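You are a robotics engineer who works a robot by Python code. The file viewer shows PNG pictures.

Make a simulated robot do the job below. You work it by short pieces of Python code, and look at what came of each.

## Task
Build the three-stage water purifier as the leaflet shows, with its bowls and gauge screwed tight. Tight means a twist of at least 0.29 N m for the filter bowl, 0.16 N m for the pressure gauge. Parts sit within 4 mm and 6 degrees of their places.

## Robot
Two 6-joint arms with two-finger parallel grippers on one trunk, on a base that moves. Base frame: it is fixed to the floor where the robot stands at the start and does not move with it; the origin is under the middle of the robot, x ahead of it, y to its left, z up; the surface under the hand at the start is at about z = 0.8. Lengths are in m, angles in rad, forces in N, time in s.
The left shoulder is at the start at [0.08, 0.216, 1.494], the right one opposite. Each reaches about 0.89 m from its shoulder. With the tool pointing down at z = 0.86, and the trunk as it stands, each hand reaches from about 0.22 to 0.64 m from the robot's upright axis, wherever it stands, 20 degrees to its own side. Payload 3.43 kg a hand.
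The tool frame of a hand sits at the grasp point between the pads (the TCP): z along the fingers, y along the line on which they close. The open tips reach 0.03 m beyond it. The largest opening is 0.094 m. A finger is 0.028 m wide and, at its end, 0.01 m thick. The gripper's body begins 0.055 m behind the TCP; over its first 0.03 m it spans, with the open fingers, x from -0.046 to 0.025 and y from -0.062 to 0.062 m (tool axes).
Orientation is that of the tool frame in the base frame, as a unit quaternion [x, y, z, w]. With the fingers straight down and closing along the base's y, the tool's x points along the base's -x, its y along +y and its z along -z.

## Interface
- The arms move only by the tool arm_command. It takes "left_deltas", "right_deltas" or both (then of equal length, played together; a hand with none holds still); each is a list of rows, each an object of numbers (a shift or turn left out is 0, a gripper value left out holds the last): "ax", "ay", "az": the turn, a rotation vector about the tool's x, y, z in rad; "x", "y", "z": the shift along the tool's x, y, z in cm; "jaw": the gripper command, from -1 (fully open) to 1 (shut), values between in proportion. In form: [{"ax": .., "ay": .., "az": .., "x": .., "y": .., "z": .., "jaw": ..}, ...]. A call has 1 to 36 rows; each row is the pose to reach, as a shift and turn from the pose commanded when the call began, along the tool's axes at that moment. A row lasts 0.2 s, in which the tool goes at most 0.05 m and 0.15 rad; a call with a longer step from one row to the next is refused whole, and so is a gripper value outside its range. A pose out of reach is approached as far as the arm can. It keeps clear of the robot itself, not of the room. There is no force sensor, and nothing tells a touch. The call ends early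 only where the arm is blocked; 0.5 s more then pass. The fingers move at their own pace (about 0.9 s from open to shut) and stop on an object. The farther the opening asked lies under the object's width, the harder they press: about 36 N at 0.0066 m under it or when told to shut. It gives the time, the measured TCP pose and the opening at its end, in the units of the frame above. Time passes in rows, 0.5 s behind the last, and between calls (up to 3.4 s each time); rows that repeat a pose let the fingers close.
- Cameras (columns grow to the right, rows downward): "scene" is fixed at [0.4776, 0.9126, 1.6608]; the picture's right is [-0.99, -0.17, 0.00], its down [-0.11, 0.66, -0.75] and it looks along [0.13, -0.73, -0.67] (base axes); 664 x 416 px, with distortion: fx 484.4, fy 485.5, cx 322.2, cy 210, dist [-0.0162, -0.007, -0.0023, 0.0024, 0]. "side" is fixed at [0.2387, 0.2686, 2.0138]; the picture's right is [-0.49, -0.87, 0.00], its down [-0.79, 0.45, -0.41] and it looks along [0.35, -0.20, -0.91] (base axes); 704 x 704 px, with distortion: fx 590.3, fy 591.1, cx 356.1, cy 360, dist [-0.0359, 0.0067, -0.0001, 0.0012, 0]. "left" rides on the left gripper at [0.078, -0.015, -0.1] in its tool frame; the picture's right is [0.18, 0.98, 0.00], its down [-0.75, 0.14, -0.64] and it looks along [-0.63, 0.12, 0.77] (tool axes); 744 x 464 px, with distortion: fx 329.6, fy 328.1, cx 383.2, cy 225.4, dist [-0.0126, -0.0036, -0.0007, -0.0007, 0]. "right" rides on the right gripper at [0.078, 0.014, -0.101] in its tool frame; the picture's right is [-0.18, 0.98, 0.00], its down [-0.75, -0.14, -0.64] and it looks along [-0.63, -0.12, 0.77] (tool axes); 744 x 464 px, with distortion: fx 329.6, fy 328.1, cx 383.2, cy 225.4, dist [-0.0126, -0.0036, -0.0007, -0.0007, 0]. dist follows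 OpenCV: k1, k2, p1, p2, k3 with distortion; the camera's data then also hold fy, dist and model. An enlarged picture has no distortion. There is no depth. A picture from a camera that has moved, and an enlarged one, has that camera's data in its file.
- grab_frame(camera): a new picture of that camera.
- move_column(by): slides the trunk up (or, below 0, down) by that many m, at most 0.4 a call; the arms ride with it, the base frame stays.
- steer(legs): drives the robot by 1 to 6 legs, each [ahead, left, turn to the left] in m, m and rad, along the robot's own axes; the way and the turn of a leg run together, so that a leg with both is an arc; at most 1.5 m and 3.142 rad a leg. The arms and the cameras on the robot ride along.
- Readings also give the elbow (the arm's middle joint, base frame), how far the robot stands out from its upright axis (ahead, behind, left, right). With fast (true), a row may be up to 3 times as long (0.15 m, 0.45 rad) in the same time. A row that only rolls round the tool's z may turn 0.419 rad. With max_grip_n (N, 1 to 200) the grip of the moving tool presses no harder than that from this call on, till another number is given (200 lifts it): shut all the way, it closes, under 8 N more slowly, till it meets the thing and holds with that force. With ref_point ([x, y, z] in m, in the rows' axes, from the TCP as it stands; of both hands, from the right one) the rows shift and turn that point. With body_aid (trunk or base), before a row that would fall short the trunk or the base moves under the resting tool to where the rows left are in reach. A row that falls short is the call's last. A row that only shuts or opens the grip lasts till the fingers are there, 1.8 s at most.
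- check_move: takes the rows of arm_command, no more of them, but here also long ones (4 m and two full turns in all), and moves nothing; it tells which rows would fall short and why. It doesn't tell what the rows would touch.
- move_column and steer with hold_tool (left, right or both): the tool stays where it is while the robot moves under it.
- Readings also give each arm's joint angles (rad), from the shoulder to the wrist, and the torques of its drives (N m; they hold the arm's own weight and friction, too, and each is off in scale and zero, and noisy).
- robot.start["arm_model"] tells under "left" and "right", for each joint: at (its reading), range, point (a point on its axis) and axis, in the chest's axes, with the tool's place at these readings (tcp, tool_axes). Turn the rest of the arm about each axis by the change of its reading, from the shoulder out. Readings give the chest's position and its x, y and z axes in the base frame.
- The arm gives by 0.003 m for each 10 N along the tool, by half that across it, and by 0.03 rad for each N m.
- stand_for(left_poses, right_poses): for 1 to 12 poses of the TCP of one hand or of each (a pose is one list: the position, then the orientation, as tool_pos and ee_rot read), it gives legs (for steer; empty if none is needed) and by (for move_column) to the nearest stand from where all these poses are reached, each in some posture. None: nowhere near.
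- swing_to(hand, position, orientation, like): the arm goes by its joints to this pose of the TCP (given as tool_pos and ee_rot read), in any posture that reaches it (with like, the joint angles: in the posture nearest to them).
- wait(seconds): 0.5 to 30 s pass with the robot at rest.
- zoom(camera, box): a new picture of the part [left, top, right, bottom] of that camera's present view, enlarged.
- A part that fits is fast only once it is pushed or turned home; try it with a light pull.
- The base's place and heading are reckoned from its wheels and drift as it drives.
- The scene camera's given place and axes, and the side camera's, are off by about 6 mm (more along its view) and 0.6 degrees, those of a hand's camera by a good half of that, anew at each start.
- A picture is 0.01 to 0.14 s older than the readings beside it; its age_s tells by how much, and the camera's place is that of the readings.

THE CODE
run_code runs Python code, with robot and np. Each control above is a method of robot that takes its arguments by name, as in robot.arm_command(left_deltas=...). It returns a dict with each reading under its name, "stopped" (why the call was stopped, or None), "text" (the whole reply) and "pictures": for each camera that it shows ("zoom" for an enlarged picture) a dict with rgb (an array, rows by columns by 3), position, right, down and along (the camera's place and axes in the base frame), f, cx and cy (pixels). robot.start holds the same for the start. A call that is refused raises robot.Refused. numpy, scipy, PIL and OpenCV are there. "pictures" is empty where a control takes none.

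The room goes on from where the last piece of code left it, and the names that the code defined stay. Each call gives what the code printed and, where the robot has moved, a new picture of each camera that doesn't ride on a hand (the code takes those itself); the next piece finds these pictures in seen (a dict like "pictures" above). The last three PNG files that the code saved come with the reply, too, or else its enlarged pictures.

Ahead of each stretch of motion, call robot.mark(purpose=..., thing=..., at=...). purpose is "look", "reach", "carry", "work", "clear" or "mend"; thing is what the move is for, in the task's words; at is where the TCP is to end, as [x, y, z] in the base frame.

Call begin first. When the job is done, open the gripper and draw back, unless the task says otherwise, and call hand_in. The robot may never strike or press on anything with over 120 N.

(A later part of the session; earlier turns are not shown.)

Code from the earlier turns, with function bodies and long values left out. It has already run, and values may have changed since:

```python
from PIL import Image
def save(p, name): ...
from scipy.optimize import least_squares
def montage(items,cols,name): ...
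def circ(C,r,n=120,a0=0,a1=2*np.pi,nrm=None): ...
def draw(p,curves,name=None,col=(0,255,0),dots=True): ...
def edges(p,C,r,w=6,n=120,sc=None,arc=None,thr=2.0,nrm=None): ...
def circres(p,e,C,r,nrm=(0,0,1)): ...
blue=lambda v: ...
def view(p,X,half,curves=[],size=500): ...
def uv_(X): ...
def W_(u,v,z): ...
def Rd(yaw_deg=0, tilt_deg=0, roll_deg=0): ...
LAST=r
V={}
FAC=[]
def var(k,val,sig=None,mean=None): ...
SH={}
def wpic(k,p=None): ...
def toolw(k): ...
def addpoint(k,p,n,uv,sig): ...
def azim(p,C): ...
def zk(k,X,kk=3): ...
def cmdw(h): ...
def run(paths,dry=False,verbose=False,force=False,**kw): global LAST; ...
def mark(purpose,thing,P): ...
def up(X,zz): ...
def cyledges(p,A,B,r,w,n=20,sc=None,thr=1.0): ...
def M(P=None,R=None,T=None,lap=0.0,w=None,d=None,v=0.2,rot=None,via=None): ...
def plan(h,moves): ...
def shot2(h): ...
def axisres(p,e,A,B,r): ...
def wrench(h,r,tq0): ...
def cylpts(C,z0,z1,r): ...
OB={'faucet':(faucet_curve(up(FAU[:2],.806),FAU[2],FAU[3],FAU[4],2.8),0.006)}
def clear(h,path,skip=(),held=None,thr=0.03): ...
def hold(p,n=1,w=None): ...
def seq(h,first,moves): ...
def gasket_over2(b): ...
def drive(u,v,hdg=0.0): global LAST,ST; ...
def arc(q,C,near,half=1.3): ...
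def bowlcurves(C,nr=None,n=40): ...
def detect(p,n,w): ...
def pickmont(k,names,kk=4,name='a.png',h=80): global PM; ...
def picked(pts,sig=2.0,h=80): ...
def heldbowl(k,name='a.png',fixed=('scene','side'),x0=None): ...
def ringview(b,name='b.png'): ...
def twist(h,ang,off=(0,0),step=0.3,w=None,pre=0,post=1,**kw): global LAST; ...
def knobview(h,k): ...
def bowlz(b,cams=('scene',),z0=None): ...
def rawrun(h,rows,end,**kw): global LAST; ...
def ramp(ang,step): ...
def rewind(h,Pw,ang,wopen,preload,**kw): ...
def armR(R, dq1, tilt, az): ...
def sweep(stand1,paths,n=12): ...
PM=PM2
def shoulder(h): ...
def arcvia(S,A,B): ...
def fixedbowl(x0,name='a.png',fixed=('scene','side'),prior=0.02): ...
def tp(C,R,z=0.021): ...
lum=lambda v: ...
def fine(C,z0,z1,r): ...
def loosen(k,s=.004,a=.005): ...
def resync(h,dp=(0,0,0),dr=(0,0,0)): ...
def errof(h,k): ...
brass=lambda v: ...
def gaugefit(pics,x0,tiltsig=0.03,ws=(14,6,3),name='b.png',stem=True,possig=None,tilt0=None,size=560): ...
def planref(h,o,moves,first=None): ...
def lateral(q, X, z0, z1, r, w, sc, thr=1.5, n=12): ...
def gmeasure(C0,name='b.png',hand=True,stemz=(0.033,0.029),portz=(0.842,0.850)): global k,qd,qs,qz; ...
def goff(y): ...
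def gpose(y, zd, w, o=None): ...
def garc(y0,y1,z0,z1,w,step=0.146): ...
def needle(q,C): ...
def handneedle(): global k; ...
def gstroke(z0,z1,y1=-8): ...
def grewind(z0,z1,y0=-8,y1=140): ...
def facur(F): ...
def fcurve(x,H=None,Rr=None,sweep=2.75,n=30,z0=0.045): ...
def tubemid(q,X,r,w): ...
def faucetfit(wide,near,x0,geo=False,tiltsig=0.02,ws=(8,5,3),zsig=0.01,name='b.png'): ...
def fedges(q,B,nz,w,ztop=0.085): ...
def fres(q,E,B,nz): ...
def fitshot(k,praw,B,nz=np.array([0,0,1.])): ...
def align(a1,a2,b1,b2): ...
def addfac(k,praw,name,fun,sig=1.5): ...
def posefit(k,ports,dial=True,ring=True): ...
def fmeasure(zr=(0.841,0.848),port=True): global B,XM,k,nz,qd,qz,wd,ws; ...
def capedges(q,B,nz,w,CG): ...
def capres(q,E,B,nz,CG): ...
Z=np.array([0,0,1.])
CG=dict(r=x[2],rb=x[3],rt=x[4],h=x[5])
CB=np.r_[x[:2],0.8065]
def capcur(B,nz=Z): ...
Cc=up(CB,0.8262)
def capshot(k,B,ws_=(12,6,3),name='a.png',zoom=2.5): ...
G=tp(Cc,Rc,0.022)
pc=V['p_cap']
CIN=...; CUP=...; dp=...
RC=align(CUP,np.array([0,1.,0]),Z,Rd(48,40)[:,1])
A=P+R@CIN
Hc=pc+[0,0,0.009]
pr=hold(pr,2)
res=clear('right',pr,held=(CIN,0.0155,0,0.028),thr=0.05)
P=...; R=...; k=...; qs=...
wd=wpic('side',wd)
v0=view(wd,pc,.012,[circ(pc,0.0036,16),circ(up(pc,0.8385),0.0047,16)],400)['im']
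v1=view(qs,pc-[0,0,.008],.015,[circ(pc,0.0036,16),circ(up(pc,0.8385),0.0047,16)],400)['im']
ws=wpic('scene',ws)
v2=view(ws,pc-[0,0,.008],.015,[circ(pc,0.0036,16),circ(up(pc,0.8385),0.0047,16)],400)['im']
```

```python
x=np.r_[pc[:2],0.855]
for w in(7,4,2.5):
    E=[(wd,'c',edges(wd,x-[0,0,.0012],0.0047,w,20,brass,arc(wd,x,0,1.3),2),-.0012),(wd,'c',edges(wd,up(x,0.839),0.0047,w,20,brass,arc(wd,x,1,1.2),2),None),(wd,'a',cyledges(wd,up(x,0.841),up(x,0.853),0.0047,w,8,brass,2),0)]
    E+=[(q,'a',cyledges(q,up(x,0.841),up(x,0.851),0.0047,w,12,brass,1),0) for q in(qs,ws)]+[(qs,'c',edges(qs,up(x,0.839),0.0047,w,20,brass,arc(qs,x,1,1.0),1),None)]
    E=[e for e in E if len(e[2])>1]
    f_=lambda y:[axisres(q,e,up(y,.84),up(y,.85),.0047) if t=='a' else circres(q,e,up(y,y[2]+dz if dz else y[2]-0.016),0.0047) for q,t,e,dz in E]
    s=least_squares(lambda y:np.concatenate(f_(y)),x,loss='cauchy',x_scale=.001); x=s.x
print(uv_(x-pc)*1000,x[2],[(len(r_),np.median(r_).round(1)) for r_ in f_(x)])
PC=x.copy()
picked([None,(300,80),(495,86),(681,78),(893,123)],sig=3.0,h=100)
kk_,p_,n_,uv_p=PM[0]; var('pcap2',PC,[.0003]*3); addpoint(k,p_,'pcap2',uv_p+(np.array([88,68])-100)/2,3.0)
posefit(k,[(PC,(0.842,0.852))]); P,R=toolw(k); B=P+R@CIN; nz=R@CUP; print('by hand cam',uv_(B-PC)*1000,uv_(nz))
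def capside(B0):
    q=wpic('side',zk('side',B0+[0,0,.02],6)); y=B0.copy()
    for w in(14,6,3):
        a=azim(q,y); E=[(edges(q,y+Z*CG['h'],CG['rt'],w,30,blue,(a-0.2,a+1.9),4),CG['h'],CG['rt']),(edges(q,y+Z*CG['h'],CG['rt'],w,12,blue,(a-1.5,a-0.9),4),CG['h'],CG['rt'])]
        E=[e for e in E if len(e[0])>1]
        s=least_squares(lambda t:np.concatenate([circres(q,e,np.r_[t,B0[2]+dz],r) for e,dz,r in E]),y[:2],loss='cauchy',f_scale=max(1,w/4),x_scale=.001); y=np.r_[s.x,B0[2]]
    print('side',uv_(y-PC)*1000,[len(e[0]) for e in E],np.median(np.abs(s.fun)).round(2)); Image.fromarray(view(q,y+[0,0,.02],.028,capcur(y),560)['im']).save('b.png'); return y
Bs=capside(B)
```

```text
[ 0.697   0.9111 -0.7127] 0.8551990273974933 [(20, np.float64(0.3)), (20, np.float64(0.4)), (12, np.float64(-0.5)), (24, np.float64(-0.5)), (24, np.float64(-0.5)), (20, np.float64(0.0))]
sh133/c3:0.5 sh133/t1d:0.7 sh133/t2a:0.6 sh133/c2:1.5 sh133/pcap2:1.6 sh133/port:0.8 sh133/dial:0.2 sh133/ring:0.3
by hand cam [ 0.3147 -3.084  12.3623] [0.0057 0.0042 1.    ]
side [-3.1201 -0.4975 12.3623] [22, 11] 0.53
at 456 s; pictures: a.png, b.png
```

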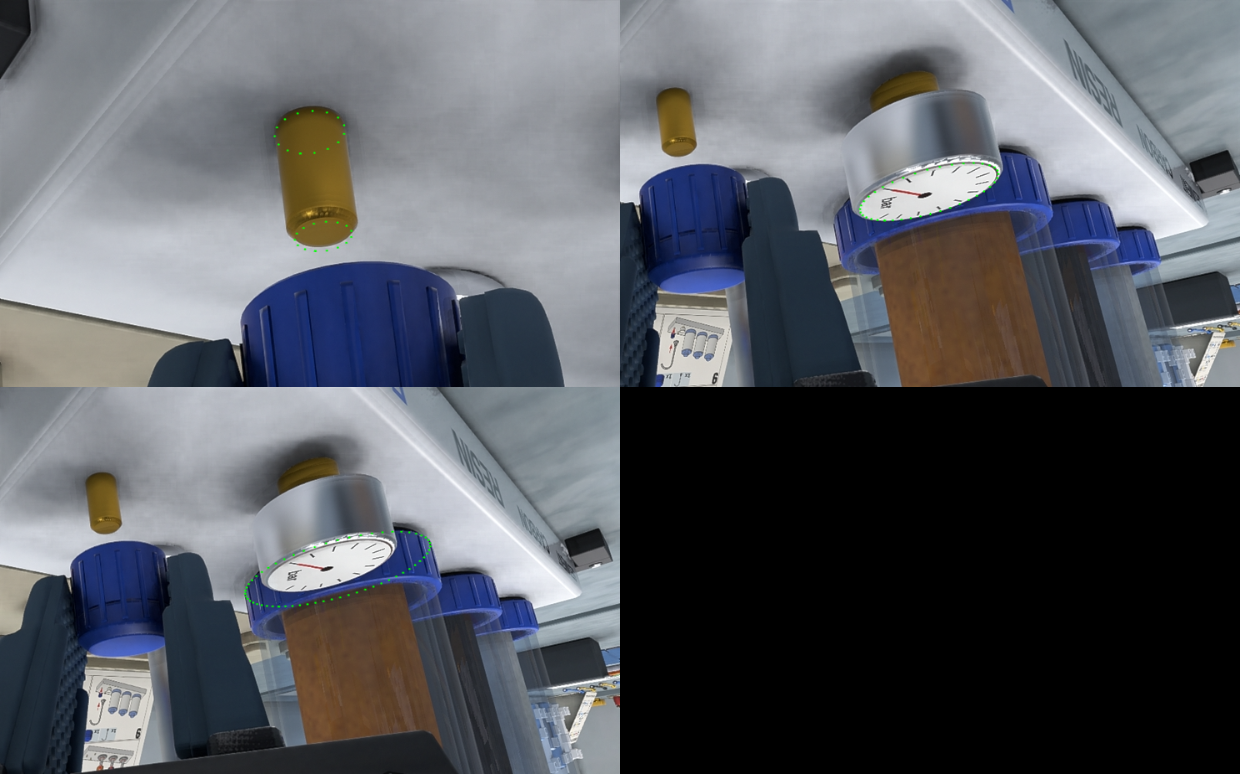

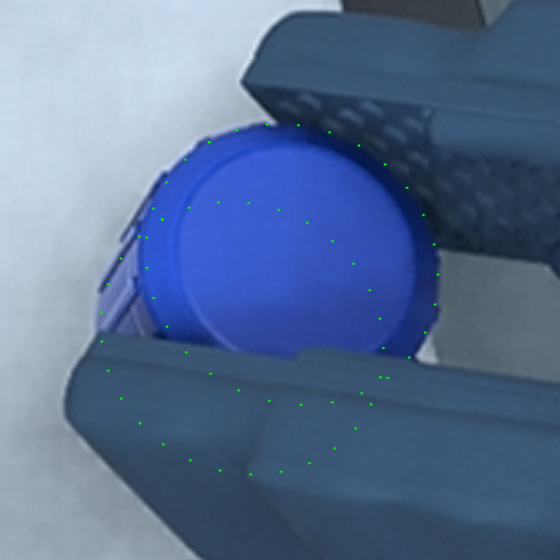

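```python
def combine(Bh,Bs):
    qh=wpic(k); d=(Bh-qh['position']); d/=np.linalg.norm(d); s=wpic('side'); e=(Bs+Z*CG['h']-s['position']); e/=np.linalg.norm(e)
    A=np.zeros((3,3)); b=np.zeros(3)
    for X,v in((Bh,d),(Bs,e)): Mx=np.eye(3)-np.outer(v,v); A+=Mx; b+=Mx@X
    X=np.linalg.solve(A,b); print('combined',uv_(X-PC)*1000,'miss',np.linalg.norm(np.cross(X-Bh,d))*1000); return X
Bc=combine(B,Bs); CIN=R.T@(Bc-P); print('contact in tool',CIN+CUP*0.0197)
d_=PC-Bc; d_[2]=-(Bc-PC)[2]+0.0025
run({'right':hold(planref('right',CIN,[M(d=d_,rot=-0.005*W_(0,1,0)+0.004*W_(1,0,0),T=0.8)]),2)})
k=shot2('right'); loosen(k,.003,.004); posefit(k,[(PC,(0.841,0.849))]); P,R=toolw(k); B=P+R@CIN; nz=R@CUP; print('by hand cam',uv_(B-PC)*1000,uv_(nz))
Bs=capside(B); Bc=combine(B,Bs)
qz=wpic(k,zk(k,B+[0,0,.003],3)); o1,r1,e2,ne,md=lateral(qz,PC,0.841,0.849,0.0047,6,brass); o2,r2,e3,ne2,md=lateral(qz,B,B[2]+0.001,B[2]+0.004,0.0152,6,blue,3); print('lateral cap-port',((B-PC)@e2+o2-o1)*1000,r1*1000,r2*1000,ne2,uv_(e2))
save(qz,'c.png')
```

```text
combined [-2.5407  0.0693 10.3795] miss 0.06505033424133935
contact in tool [-0.0023 -0.0003  0.0248]
right: 6 rows, step 0.003 m 0.002 rad, margin 0.82 j4 row 1, ikerr 0.0000, qend [-0.31  0.08  0.    1.74  0.12 -1.12 -0.19]
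t=457.4 right err mm(uvz) [-1.4 -2.   2.4] mrad [ 1.4  3.9 -1. ] w 0.0291 tq [-0.37, 9.92, 0.19, 8.38, 0.06, 0.7, 0.05] chest z 1.3676
sh134/port:0.5 sh134/dial:0.1 sh134/ring:0.4
by hand cam [ 1.6155 -1.3123  2.5305] [-0.0009 -0.0004  1.    ]
side [ 0.1966 -0.1344  2.5305] [23, 12] 0.6
combined [0.4203 0.0772 1.688 ] miss 0.005967169491649761
lateral cap-port 0.020895143002964717 4.856114424595012 15.00886618373749 24 [0.7545 0.6563 0.    ]
at 457 s; pictures: scene, side, a.png, b.png, c.png
```

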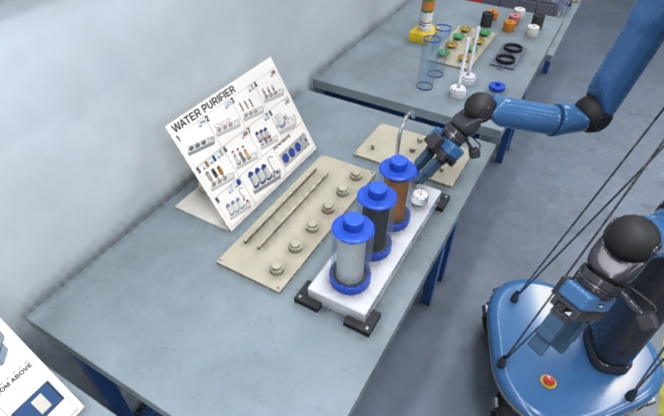

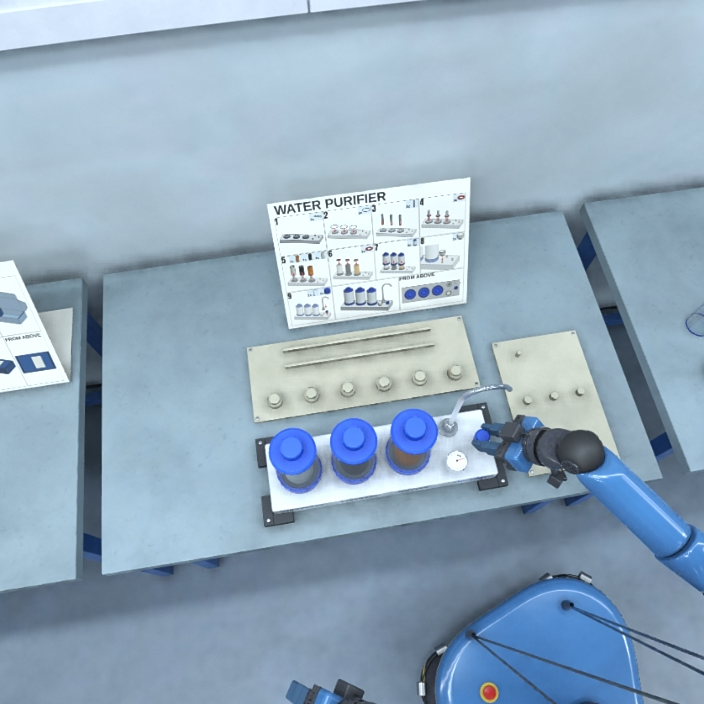

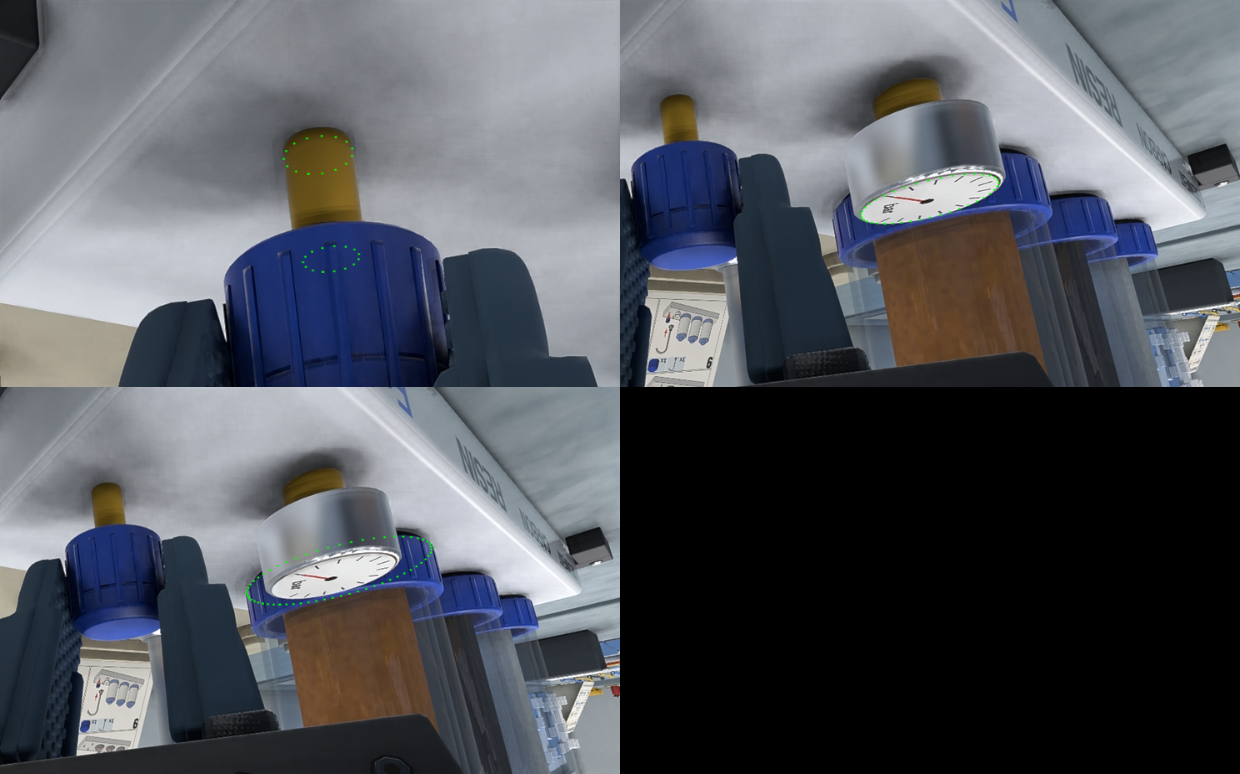

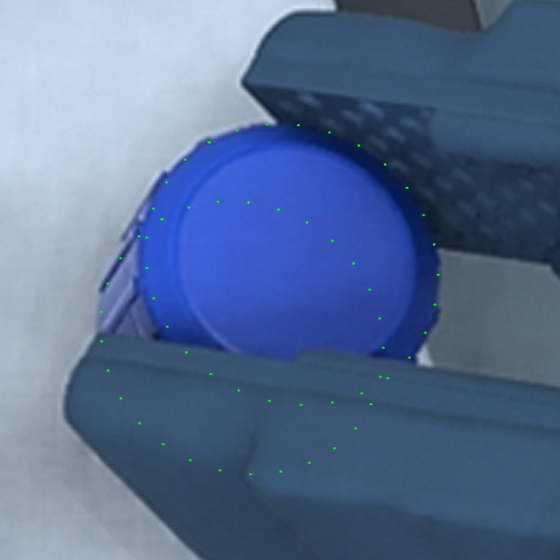

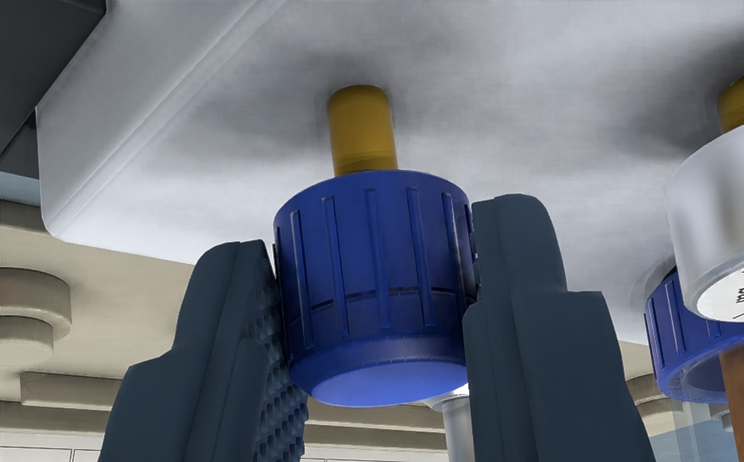

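```python
tq0=np.array(LAST['right_joint torques']); z0c=cmdw('right')[0][2]
run({'right':plan('right',[M(d=W_(-0.0001,0.0001,-0.009),T=0.8)])}); print('wrench',wrench('right',LAST,tq0))
k=shot2('right'); P,R=toolw(k); B=P+R@CIN; print('by reading',uv_(B-PC)*1000)
Bs=capside(up(PC,PC[2]-0.0065)); save(zk(k,B+[0,0,.003],3),'a.png')
```

```text
right: 4 rows, step 0.003 m 0.000 rad, margin 0.83 j4 row 1, ikerr 0.0000, qend [-0.31  0.07  0.    1.71  0.12 -1.1  -0.19]
t=458.8 right err mm(uvz) [-2.4 -1.3  2.5] mrad [ 1.6  0.8 -0.5] w 0.0291 tq [-0.16, 10.93, 0.65, 8.19, 0.11, 0.83, 0.02] chest z 1.3675
wrench [ 3.44  0.43 -0.66  0.05  0.34  0.21]
by reading [-2.1399  0.6076 -7.3586]
side [-0.7605 -0.2683 -6.5   ] [23, 12] 0.67
at 459 s; pictures: scene, side, b.png, a.png
```

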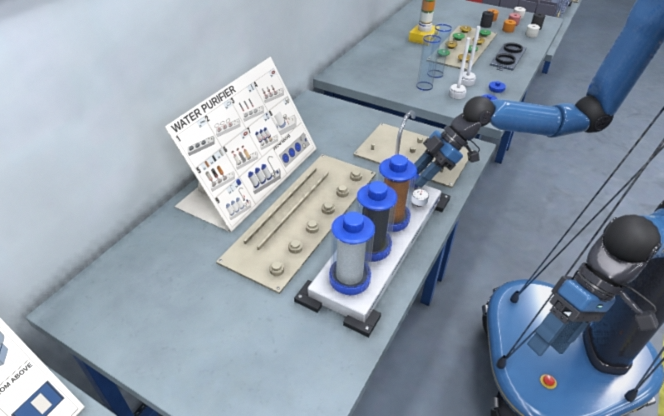

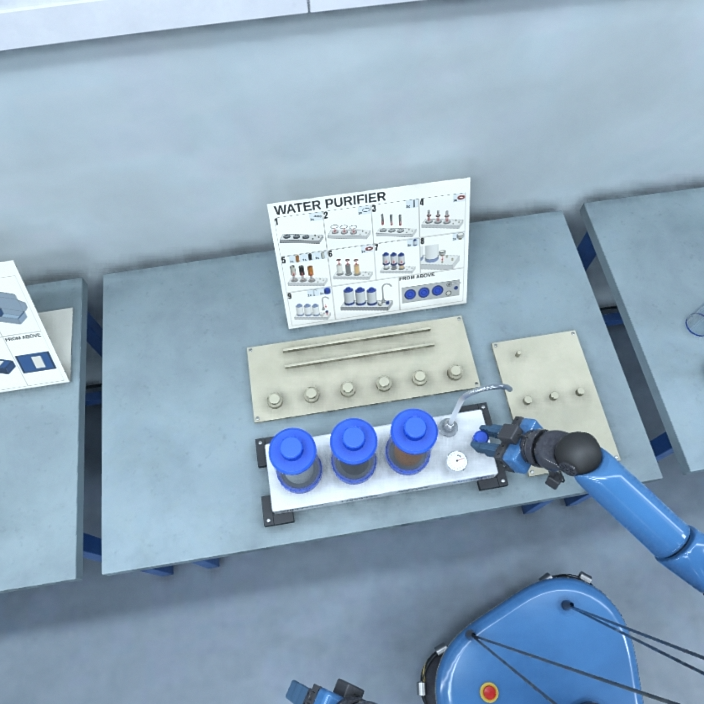

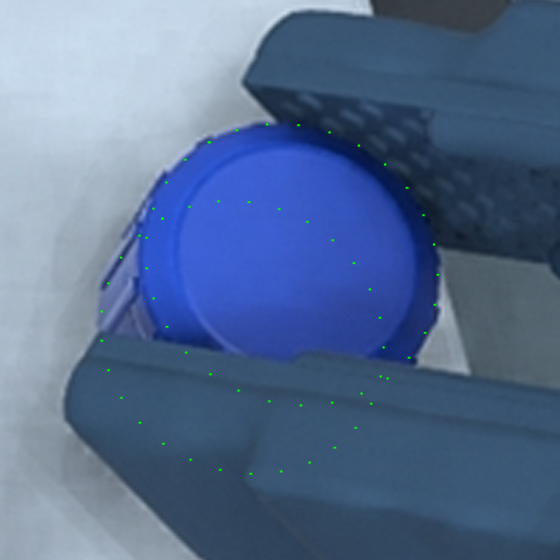

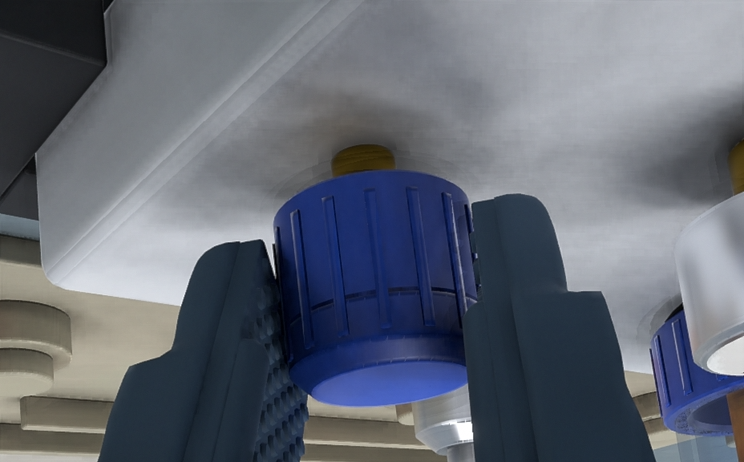

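```python
mark('work','cap',cmdw('right')[0]-[0,0,0.009])
run({'right':hold(plan('right',[M(d=W_(0.0004,0.0,-0.0147),T=1.4)]),1)}); print('wrench',wrench('right',LAST,tq0))
k=shot2('right'); P,R=toolw(k); B=P+R@CIN; print('by reading',uv_(B-PC)*1000)
Bs=capside(up(PC,0.839)); za=zk(k,up(PC,0.842)+(P-PC)*[1,1,0]*0.5,5); save(za,'a.png')
```

```text
right: 8 rows, step 0.004 m 0.000 rad, margin 0.86 j4 row 1, ikerr 0.0000, qend [-0.31  0.07  0.    1.67  0.13 -1.05 -0.2 ]
t=460.5 right err mm(uvz) [-1.  -2.3  8.1] mrad [ 6.6 -8.5 -0.6] w 0.0291 tq [-0.16, 6.4, 0.26, 4.33, -0.13, -0.28, 0.0] chest z 1.3676
wrench [ 3.11  0.35 -9.4   0.03  0.24  0.19]
by reading [ -2.2331   0.9276 -16.9961]
side [  0.0049  -0.0789 -16.199 ] [21, 12] 0.49
at 461 s; pictures: scene, side, b.png, a.png
```

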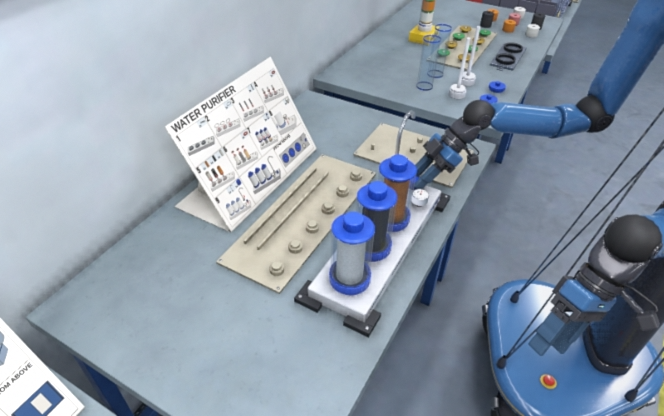

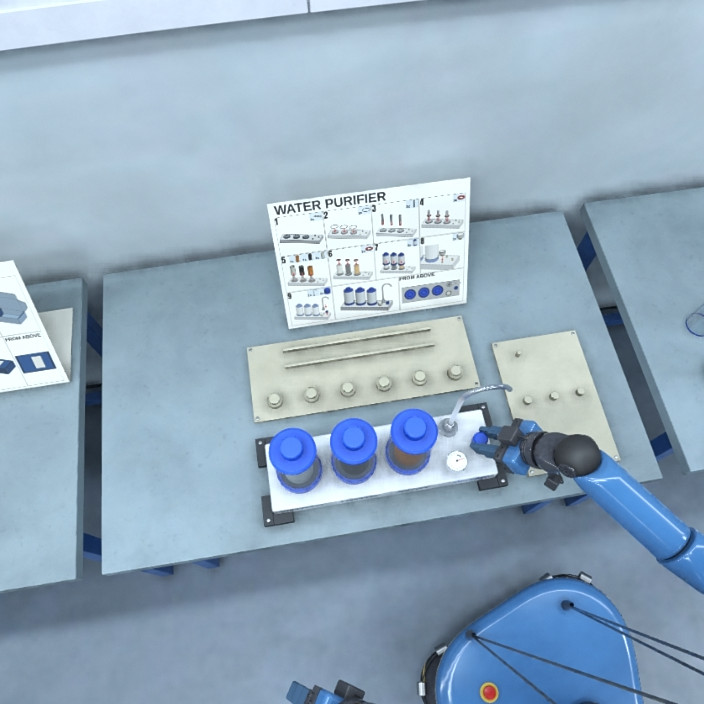

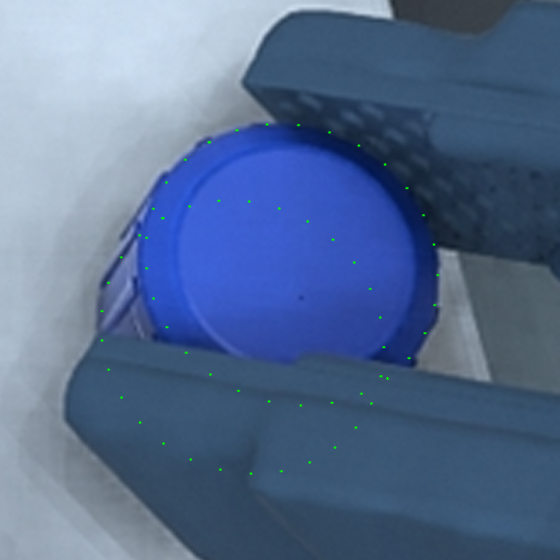

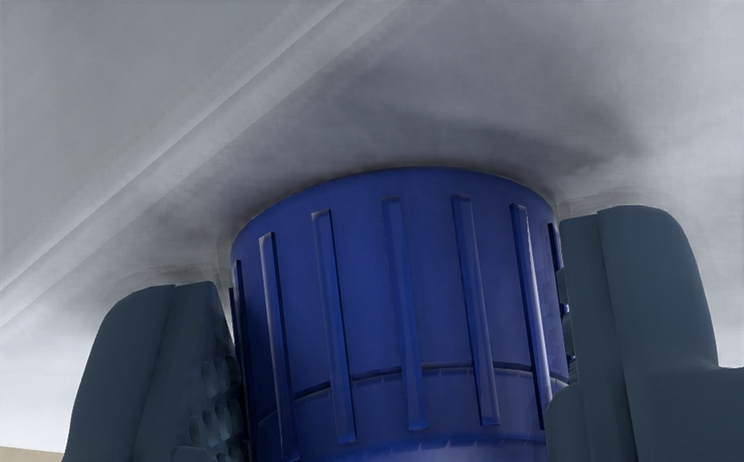

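```python
run({'right':hold(plan('right',[M(d=[0,0,0.0088],T=0.8)]),1)}); print('wrench',wrench('right',LAST,tq0))
k=shot2('right'); P,R=toolw(k); B=P+R@CIN; print('by reading',uv_(B-PC)*1000)
Bs=capside(up(PC,0.839)); zb=zk(k,up(PC,0.842)+(P-PC)*[1,1,0]*0.5,5); montage([za['rgb'],zb['rgb']],2,'a.png')
```

```text
right: 5 rows, step 0.003 m 0.000 rad, margin 0.88 j4 row 4, ikerr 0.0000, qend [-0.31  0.08  0.    1.68  0.13 -1.08 -0.2 ]
t=462.0 right err mm(uvz) [-1.8 -1.3  2.6] mrad [ 2.8 -1.  -1.3] w 0.0291 tq [-0.17, 9.87, 0.11, 8.04, 0.03, 0.78, -0.01] chest z 1.3673
wrench [ 1.16 -0.25 -1.24  0.1  -0.06  0.13]
by reading [ -1.7427   1.0562 -11.3575]
side [  0.7709   1.3251 -16.199 ] [22, 7] 0.37
at 462 s; pictures: scene, side, b.png, a.png
```

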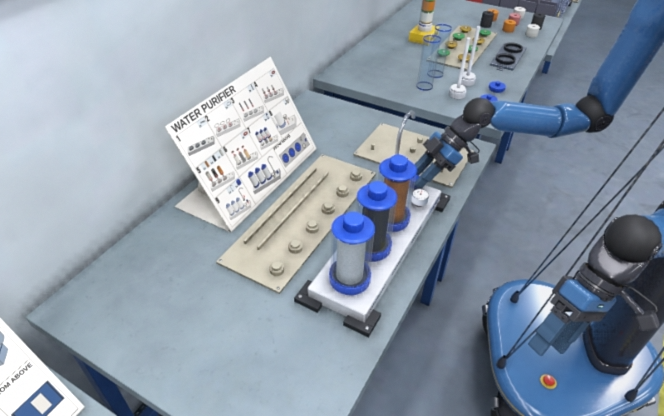

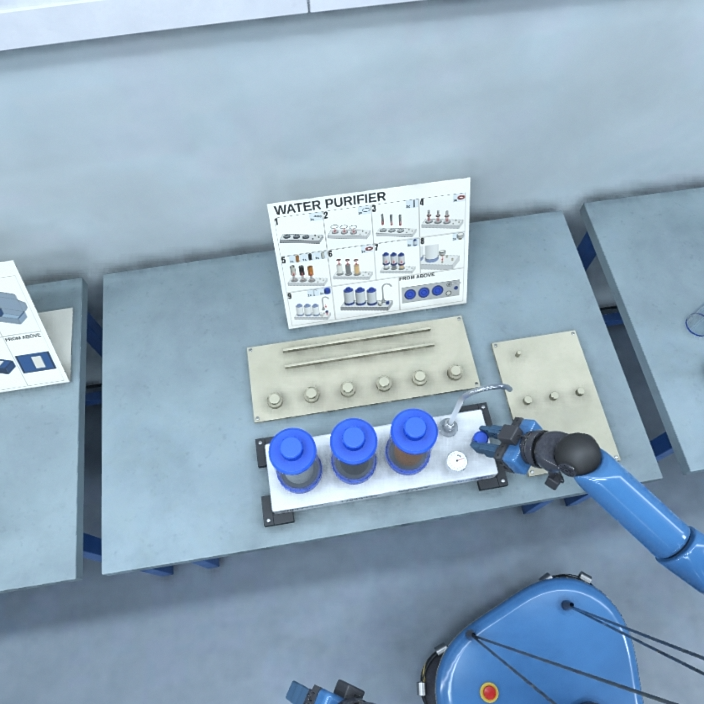

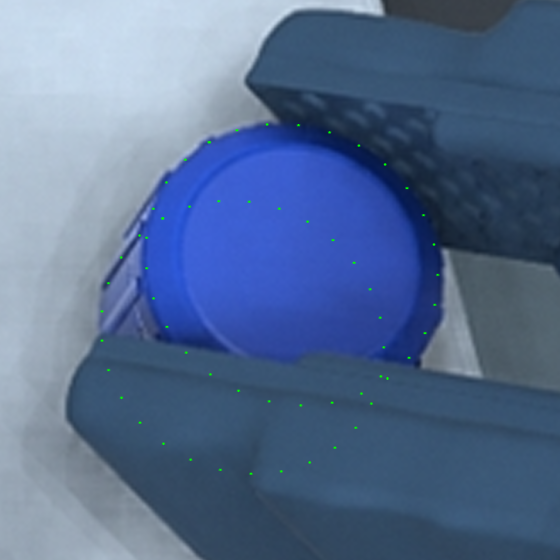

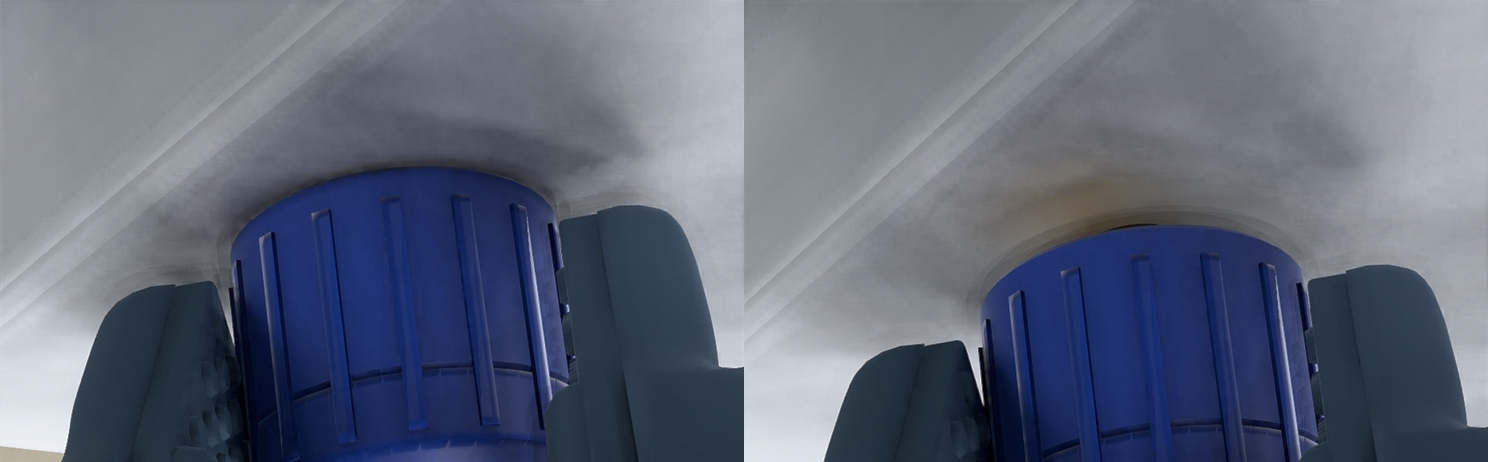

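```python
run({'right':hold(plan('right',[M(d=W_(0.0003,0.0002,-0.0142),T=1.4)]),1)},max_grip_n=36); print('wrench',wrench('right',LAST,tq0))
k=shot2('right'); P,R=toolw(k); B=P+R@CIN; print('by reading',uv_(B-PC)*1000)
Bs=capside(up(PC,0.839)); zb=zk(k,up(PC,0.842)+(P-PC)*[1,1,0]*0.5,5); montage([za['rgb'],zb['rgb']],2,'a.png')
```

```text
right: 8 rows, step 0.004 m 0.000 rad, margin 0.87 j4 row 1, ikerr 0.0000, qend [-0.31  0.07  0.    1.65  0.13 -1.04 -0.2 ]
t=463.8 right err mm(uvz) [-1.2 -1.9 11.9] mrad [  9.3 -13.8  -0.6] w 0.0287 tq [0.95, 2.39, 0.41, 0.96, -0.59, -1.17, -0.02] chest z 1.3672
wrench [  3.39  -2.05 -17.14   0.2    0.1    0.28]
by reading [ -2.4265   0.9534 -15.7289]
side [ -0.0277   0.035  -16.199 ] [23, 12] 0.68
at 464 s; pictures: scene, side, b.png, a.png
```

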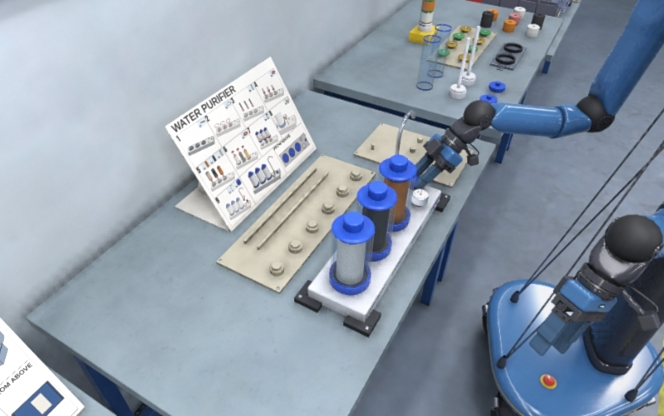

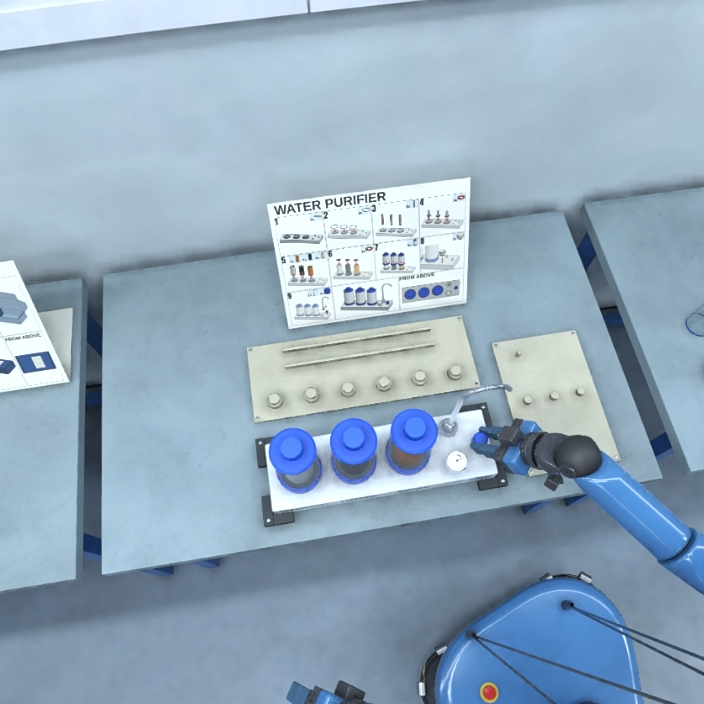

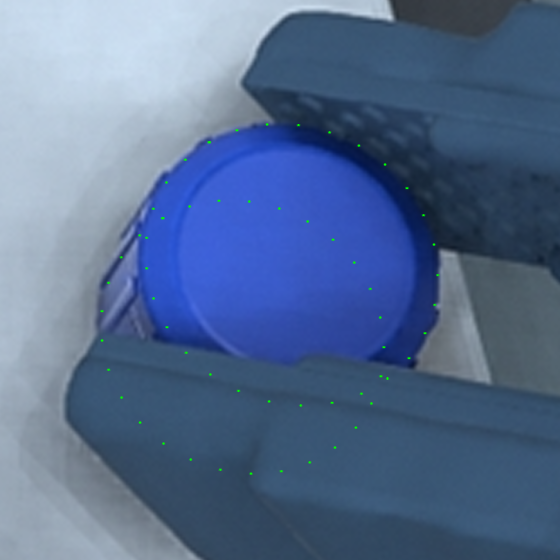

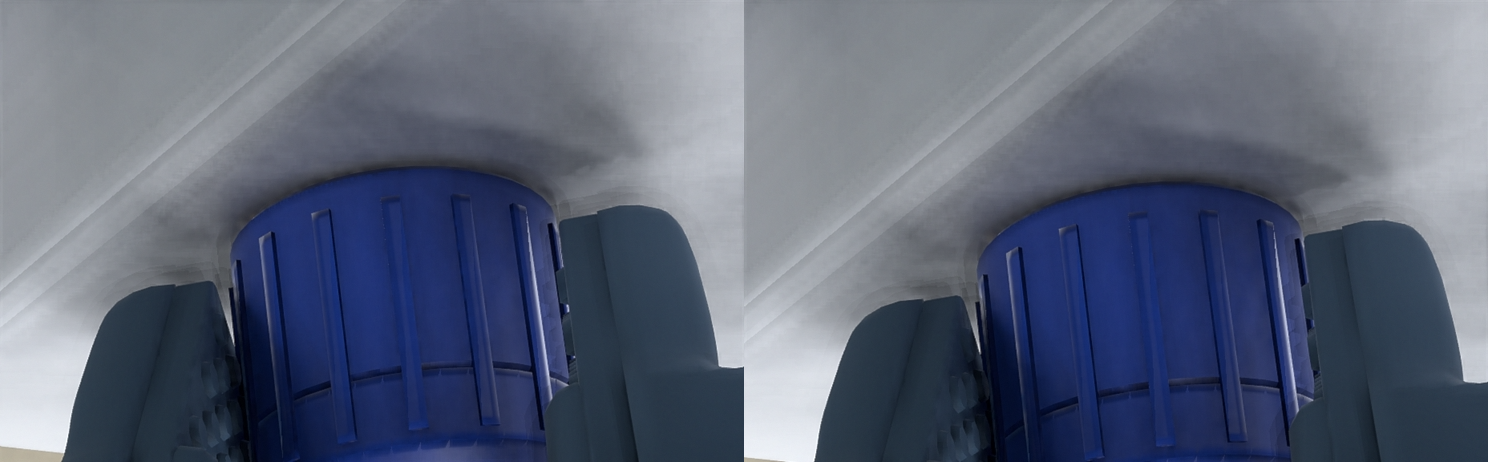

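```python
run({'right':hold(plan('right',[M(d=[0,0,0.0122],T=1.0)]),1)}); print('wrench',wrench('right',LAST,tq0))
k=shot2('right'); P,R=toolw(k); B=P+R@CIN; print('by reading',uv_(B-PC)*1000)
Bs=capside(up(PC,0.839)); zc=zk(k,up(PC,0.842)+(P-PC)*[1,1,0]*0.5,5); montage([zb['rgb'],zc['rgb']],2,'a.png')
```

```text
right: 6 rows, step 0.004 m 0.000 rad, margin 0.89 j4 row 5, ikerr 0.0000, qend [-0.3   0.08  0.    1.68  0.13 -1.07 -0.2 ]
t=465.1 right err mm(uvz) [-1.5 -1.1  0.9] mrad [ 4.  -2.3  3. ] w 0.0287 tq [1.12, 11.75, 0.17, 8.73, -0.43, 0.85, 0.05] chest z 1.3685
wrench [ 4.56 -1.61  1.03 -0.18  0.59  0.09]
by reading [ -2.5605   1.4933 -16.9024]
side [ -0.089    0.1036 -16.199 ] [22, 12] 0.59
at 465 s; pictures: scene, side, b.png, a.png
```

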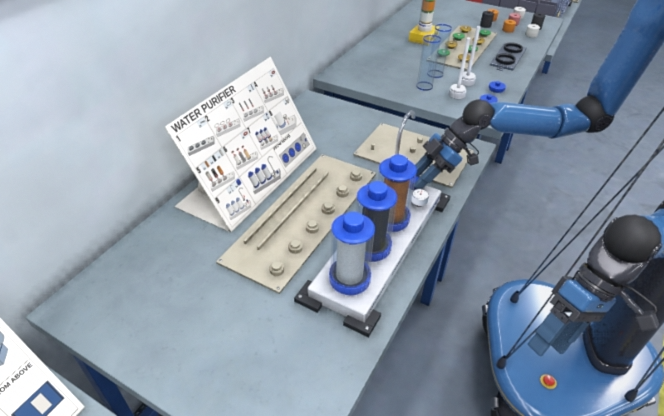

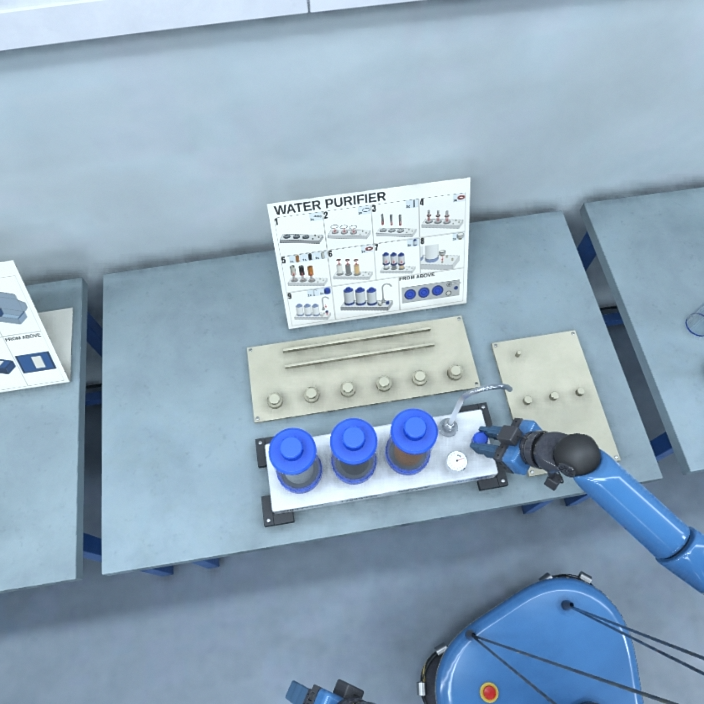

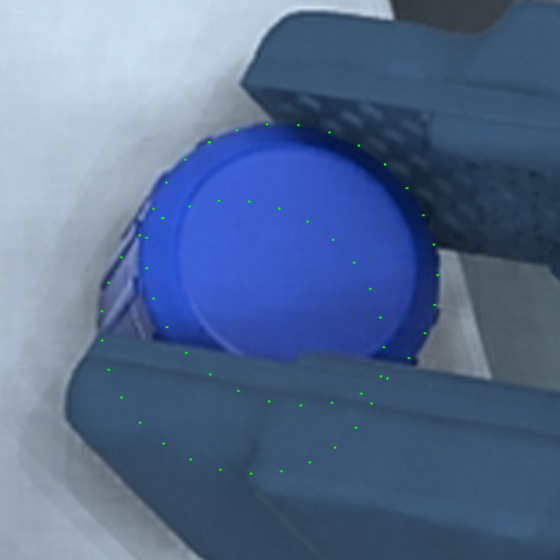

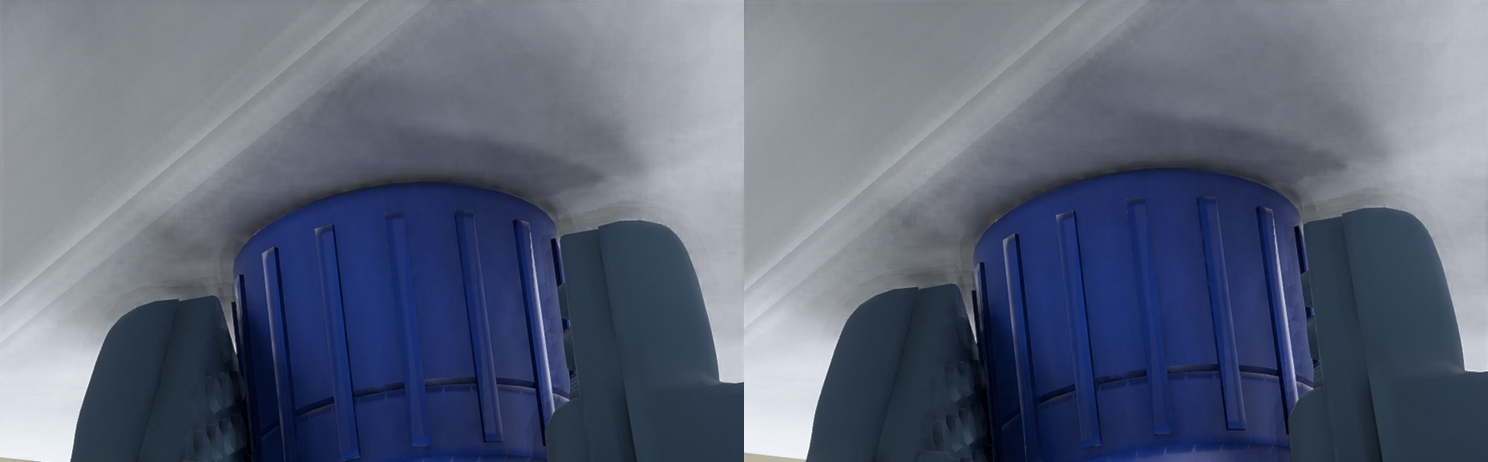

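```python
run({'right':hold(plan('right',[M(d=[0,0,0.002],T=0.4)]),1)}); print('wrench',wrench('right',LAST,tq0))
k=shot2('right'); P,R=toolw(k); B=P+R@CIN; print('by reading',uv_(B-PC)*1000)
Bs=capside(up(PC,0.839)); zd=zk(k,up(PC,0.842)+(P-PC)*[1,1,0]*0.5,5); montage([zc['rgb'],zd['rgb']],2,'a.png')
```

```text
right: 3 rows, step 0.001 m 0.000 rad, margin 0.87 j4 row 2, ikerr 0.0000, qend [-0.31  0.07  0.    1.69  0.13 -1.08 -0.2 ]
t=465.8 right err mm(uvz) [-1.4 -2.  -1.3] mrad [ 2.5  0.7 -0.5] w 0.0287 tq [0.43, 14.25, 0.19, 11.12, -0.16, 1.56, 0.1] chest z 1.3673
wrench [ 3.5  -0.22  6.24 -0.24  0.43 -0.08]
by reading [ -2.0006   0.5508 -15.689 ]
side [ -0.0703   0.0865 -16.199 ] [23, 12] 0.64
at 466 s; pictures: scene, side, b.png, a.png
```

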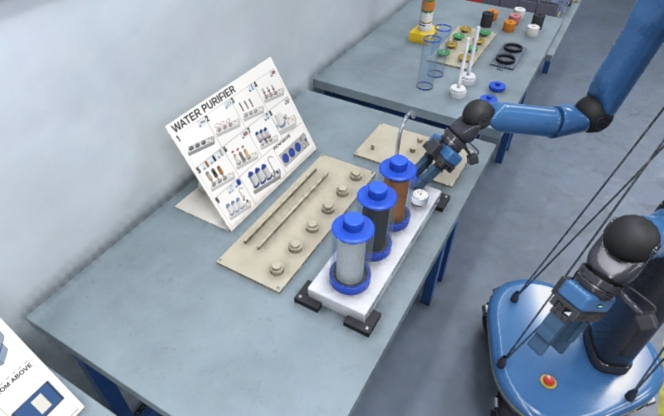

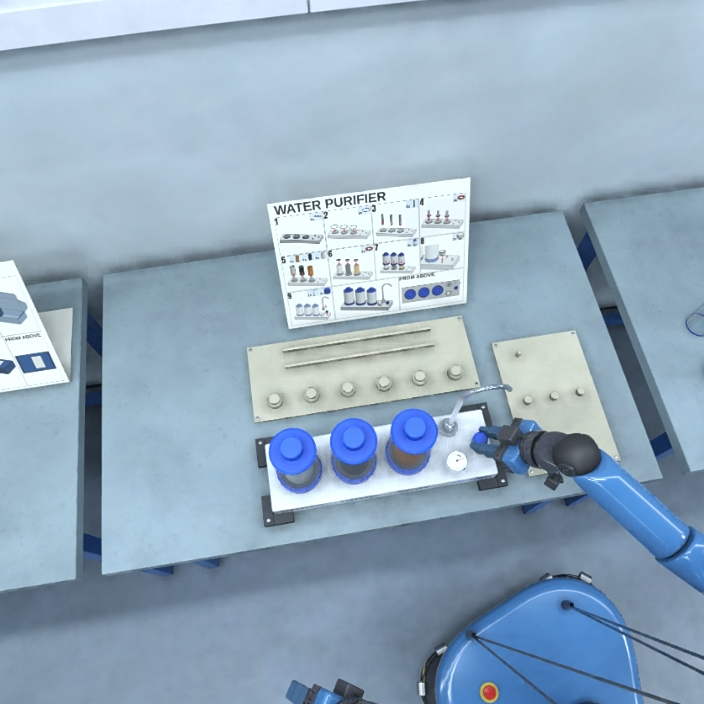

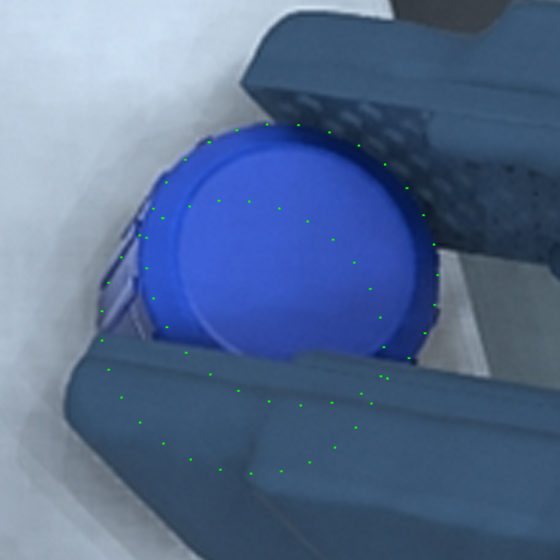

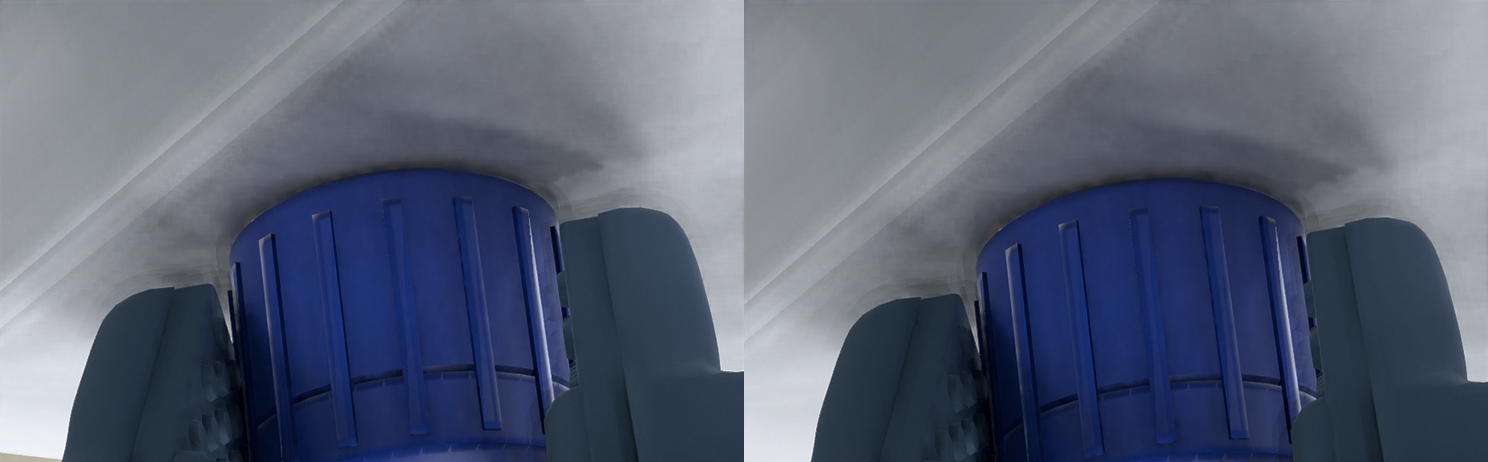

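```python
P,R=cmdw('right'); OB.pop('ports'); OB['cap']=cylpts(PC,0.8388,0.866,0.0155)
first=[(P+[0,0,-0.003],R,0.043)]*3
back=-R[:,2]*0.05
E_=W_(0.12,0.26,0.97)
pr=seq('right',first,[M(d=back,T=0.8),M(E_,via=[P+back+W_(0.05,-0.05,0.03)],lap=0.4,v=0.2),M(T=0.6,lap=1.0,w=0.094)])
res=clear('right',pr,thr=0.04)
run({'right':pr},dry=True)
print([round(p[2],3) for p in pr])
```

```text
clear right manifold/tip 4mm@2; cap/tip 5mm@1; cap/finger 6mm@1; gauge/finger 14mm@2; gauge/tip 17mm@1; manifold/finger 18mm@2; fbase/tip 39mm@2
right: 13 rows, step 0.036 m 0.000 rad, margin 0.11 j4 row 13, ikerr 0.0000, qend [-0.24 -0.45  0.    2.46  0.16 -1.33 -0.23]
CHECK every row is in reach
[0.043, 0.043, 0.043, 0.043, 0.043, 0.043, 0.043, 0.043, 0.094, 0.094, 0.094, 0.094, 0.094]
at 466 s; pictures: scene, side
```

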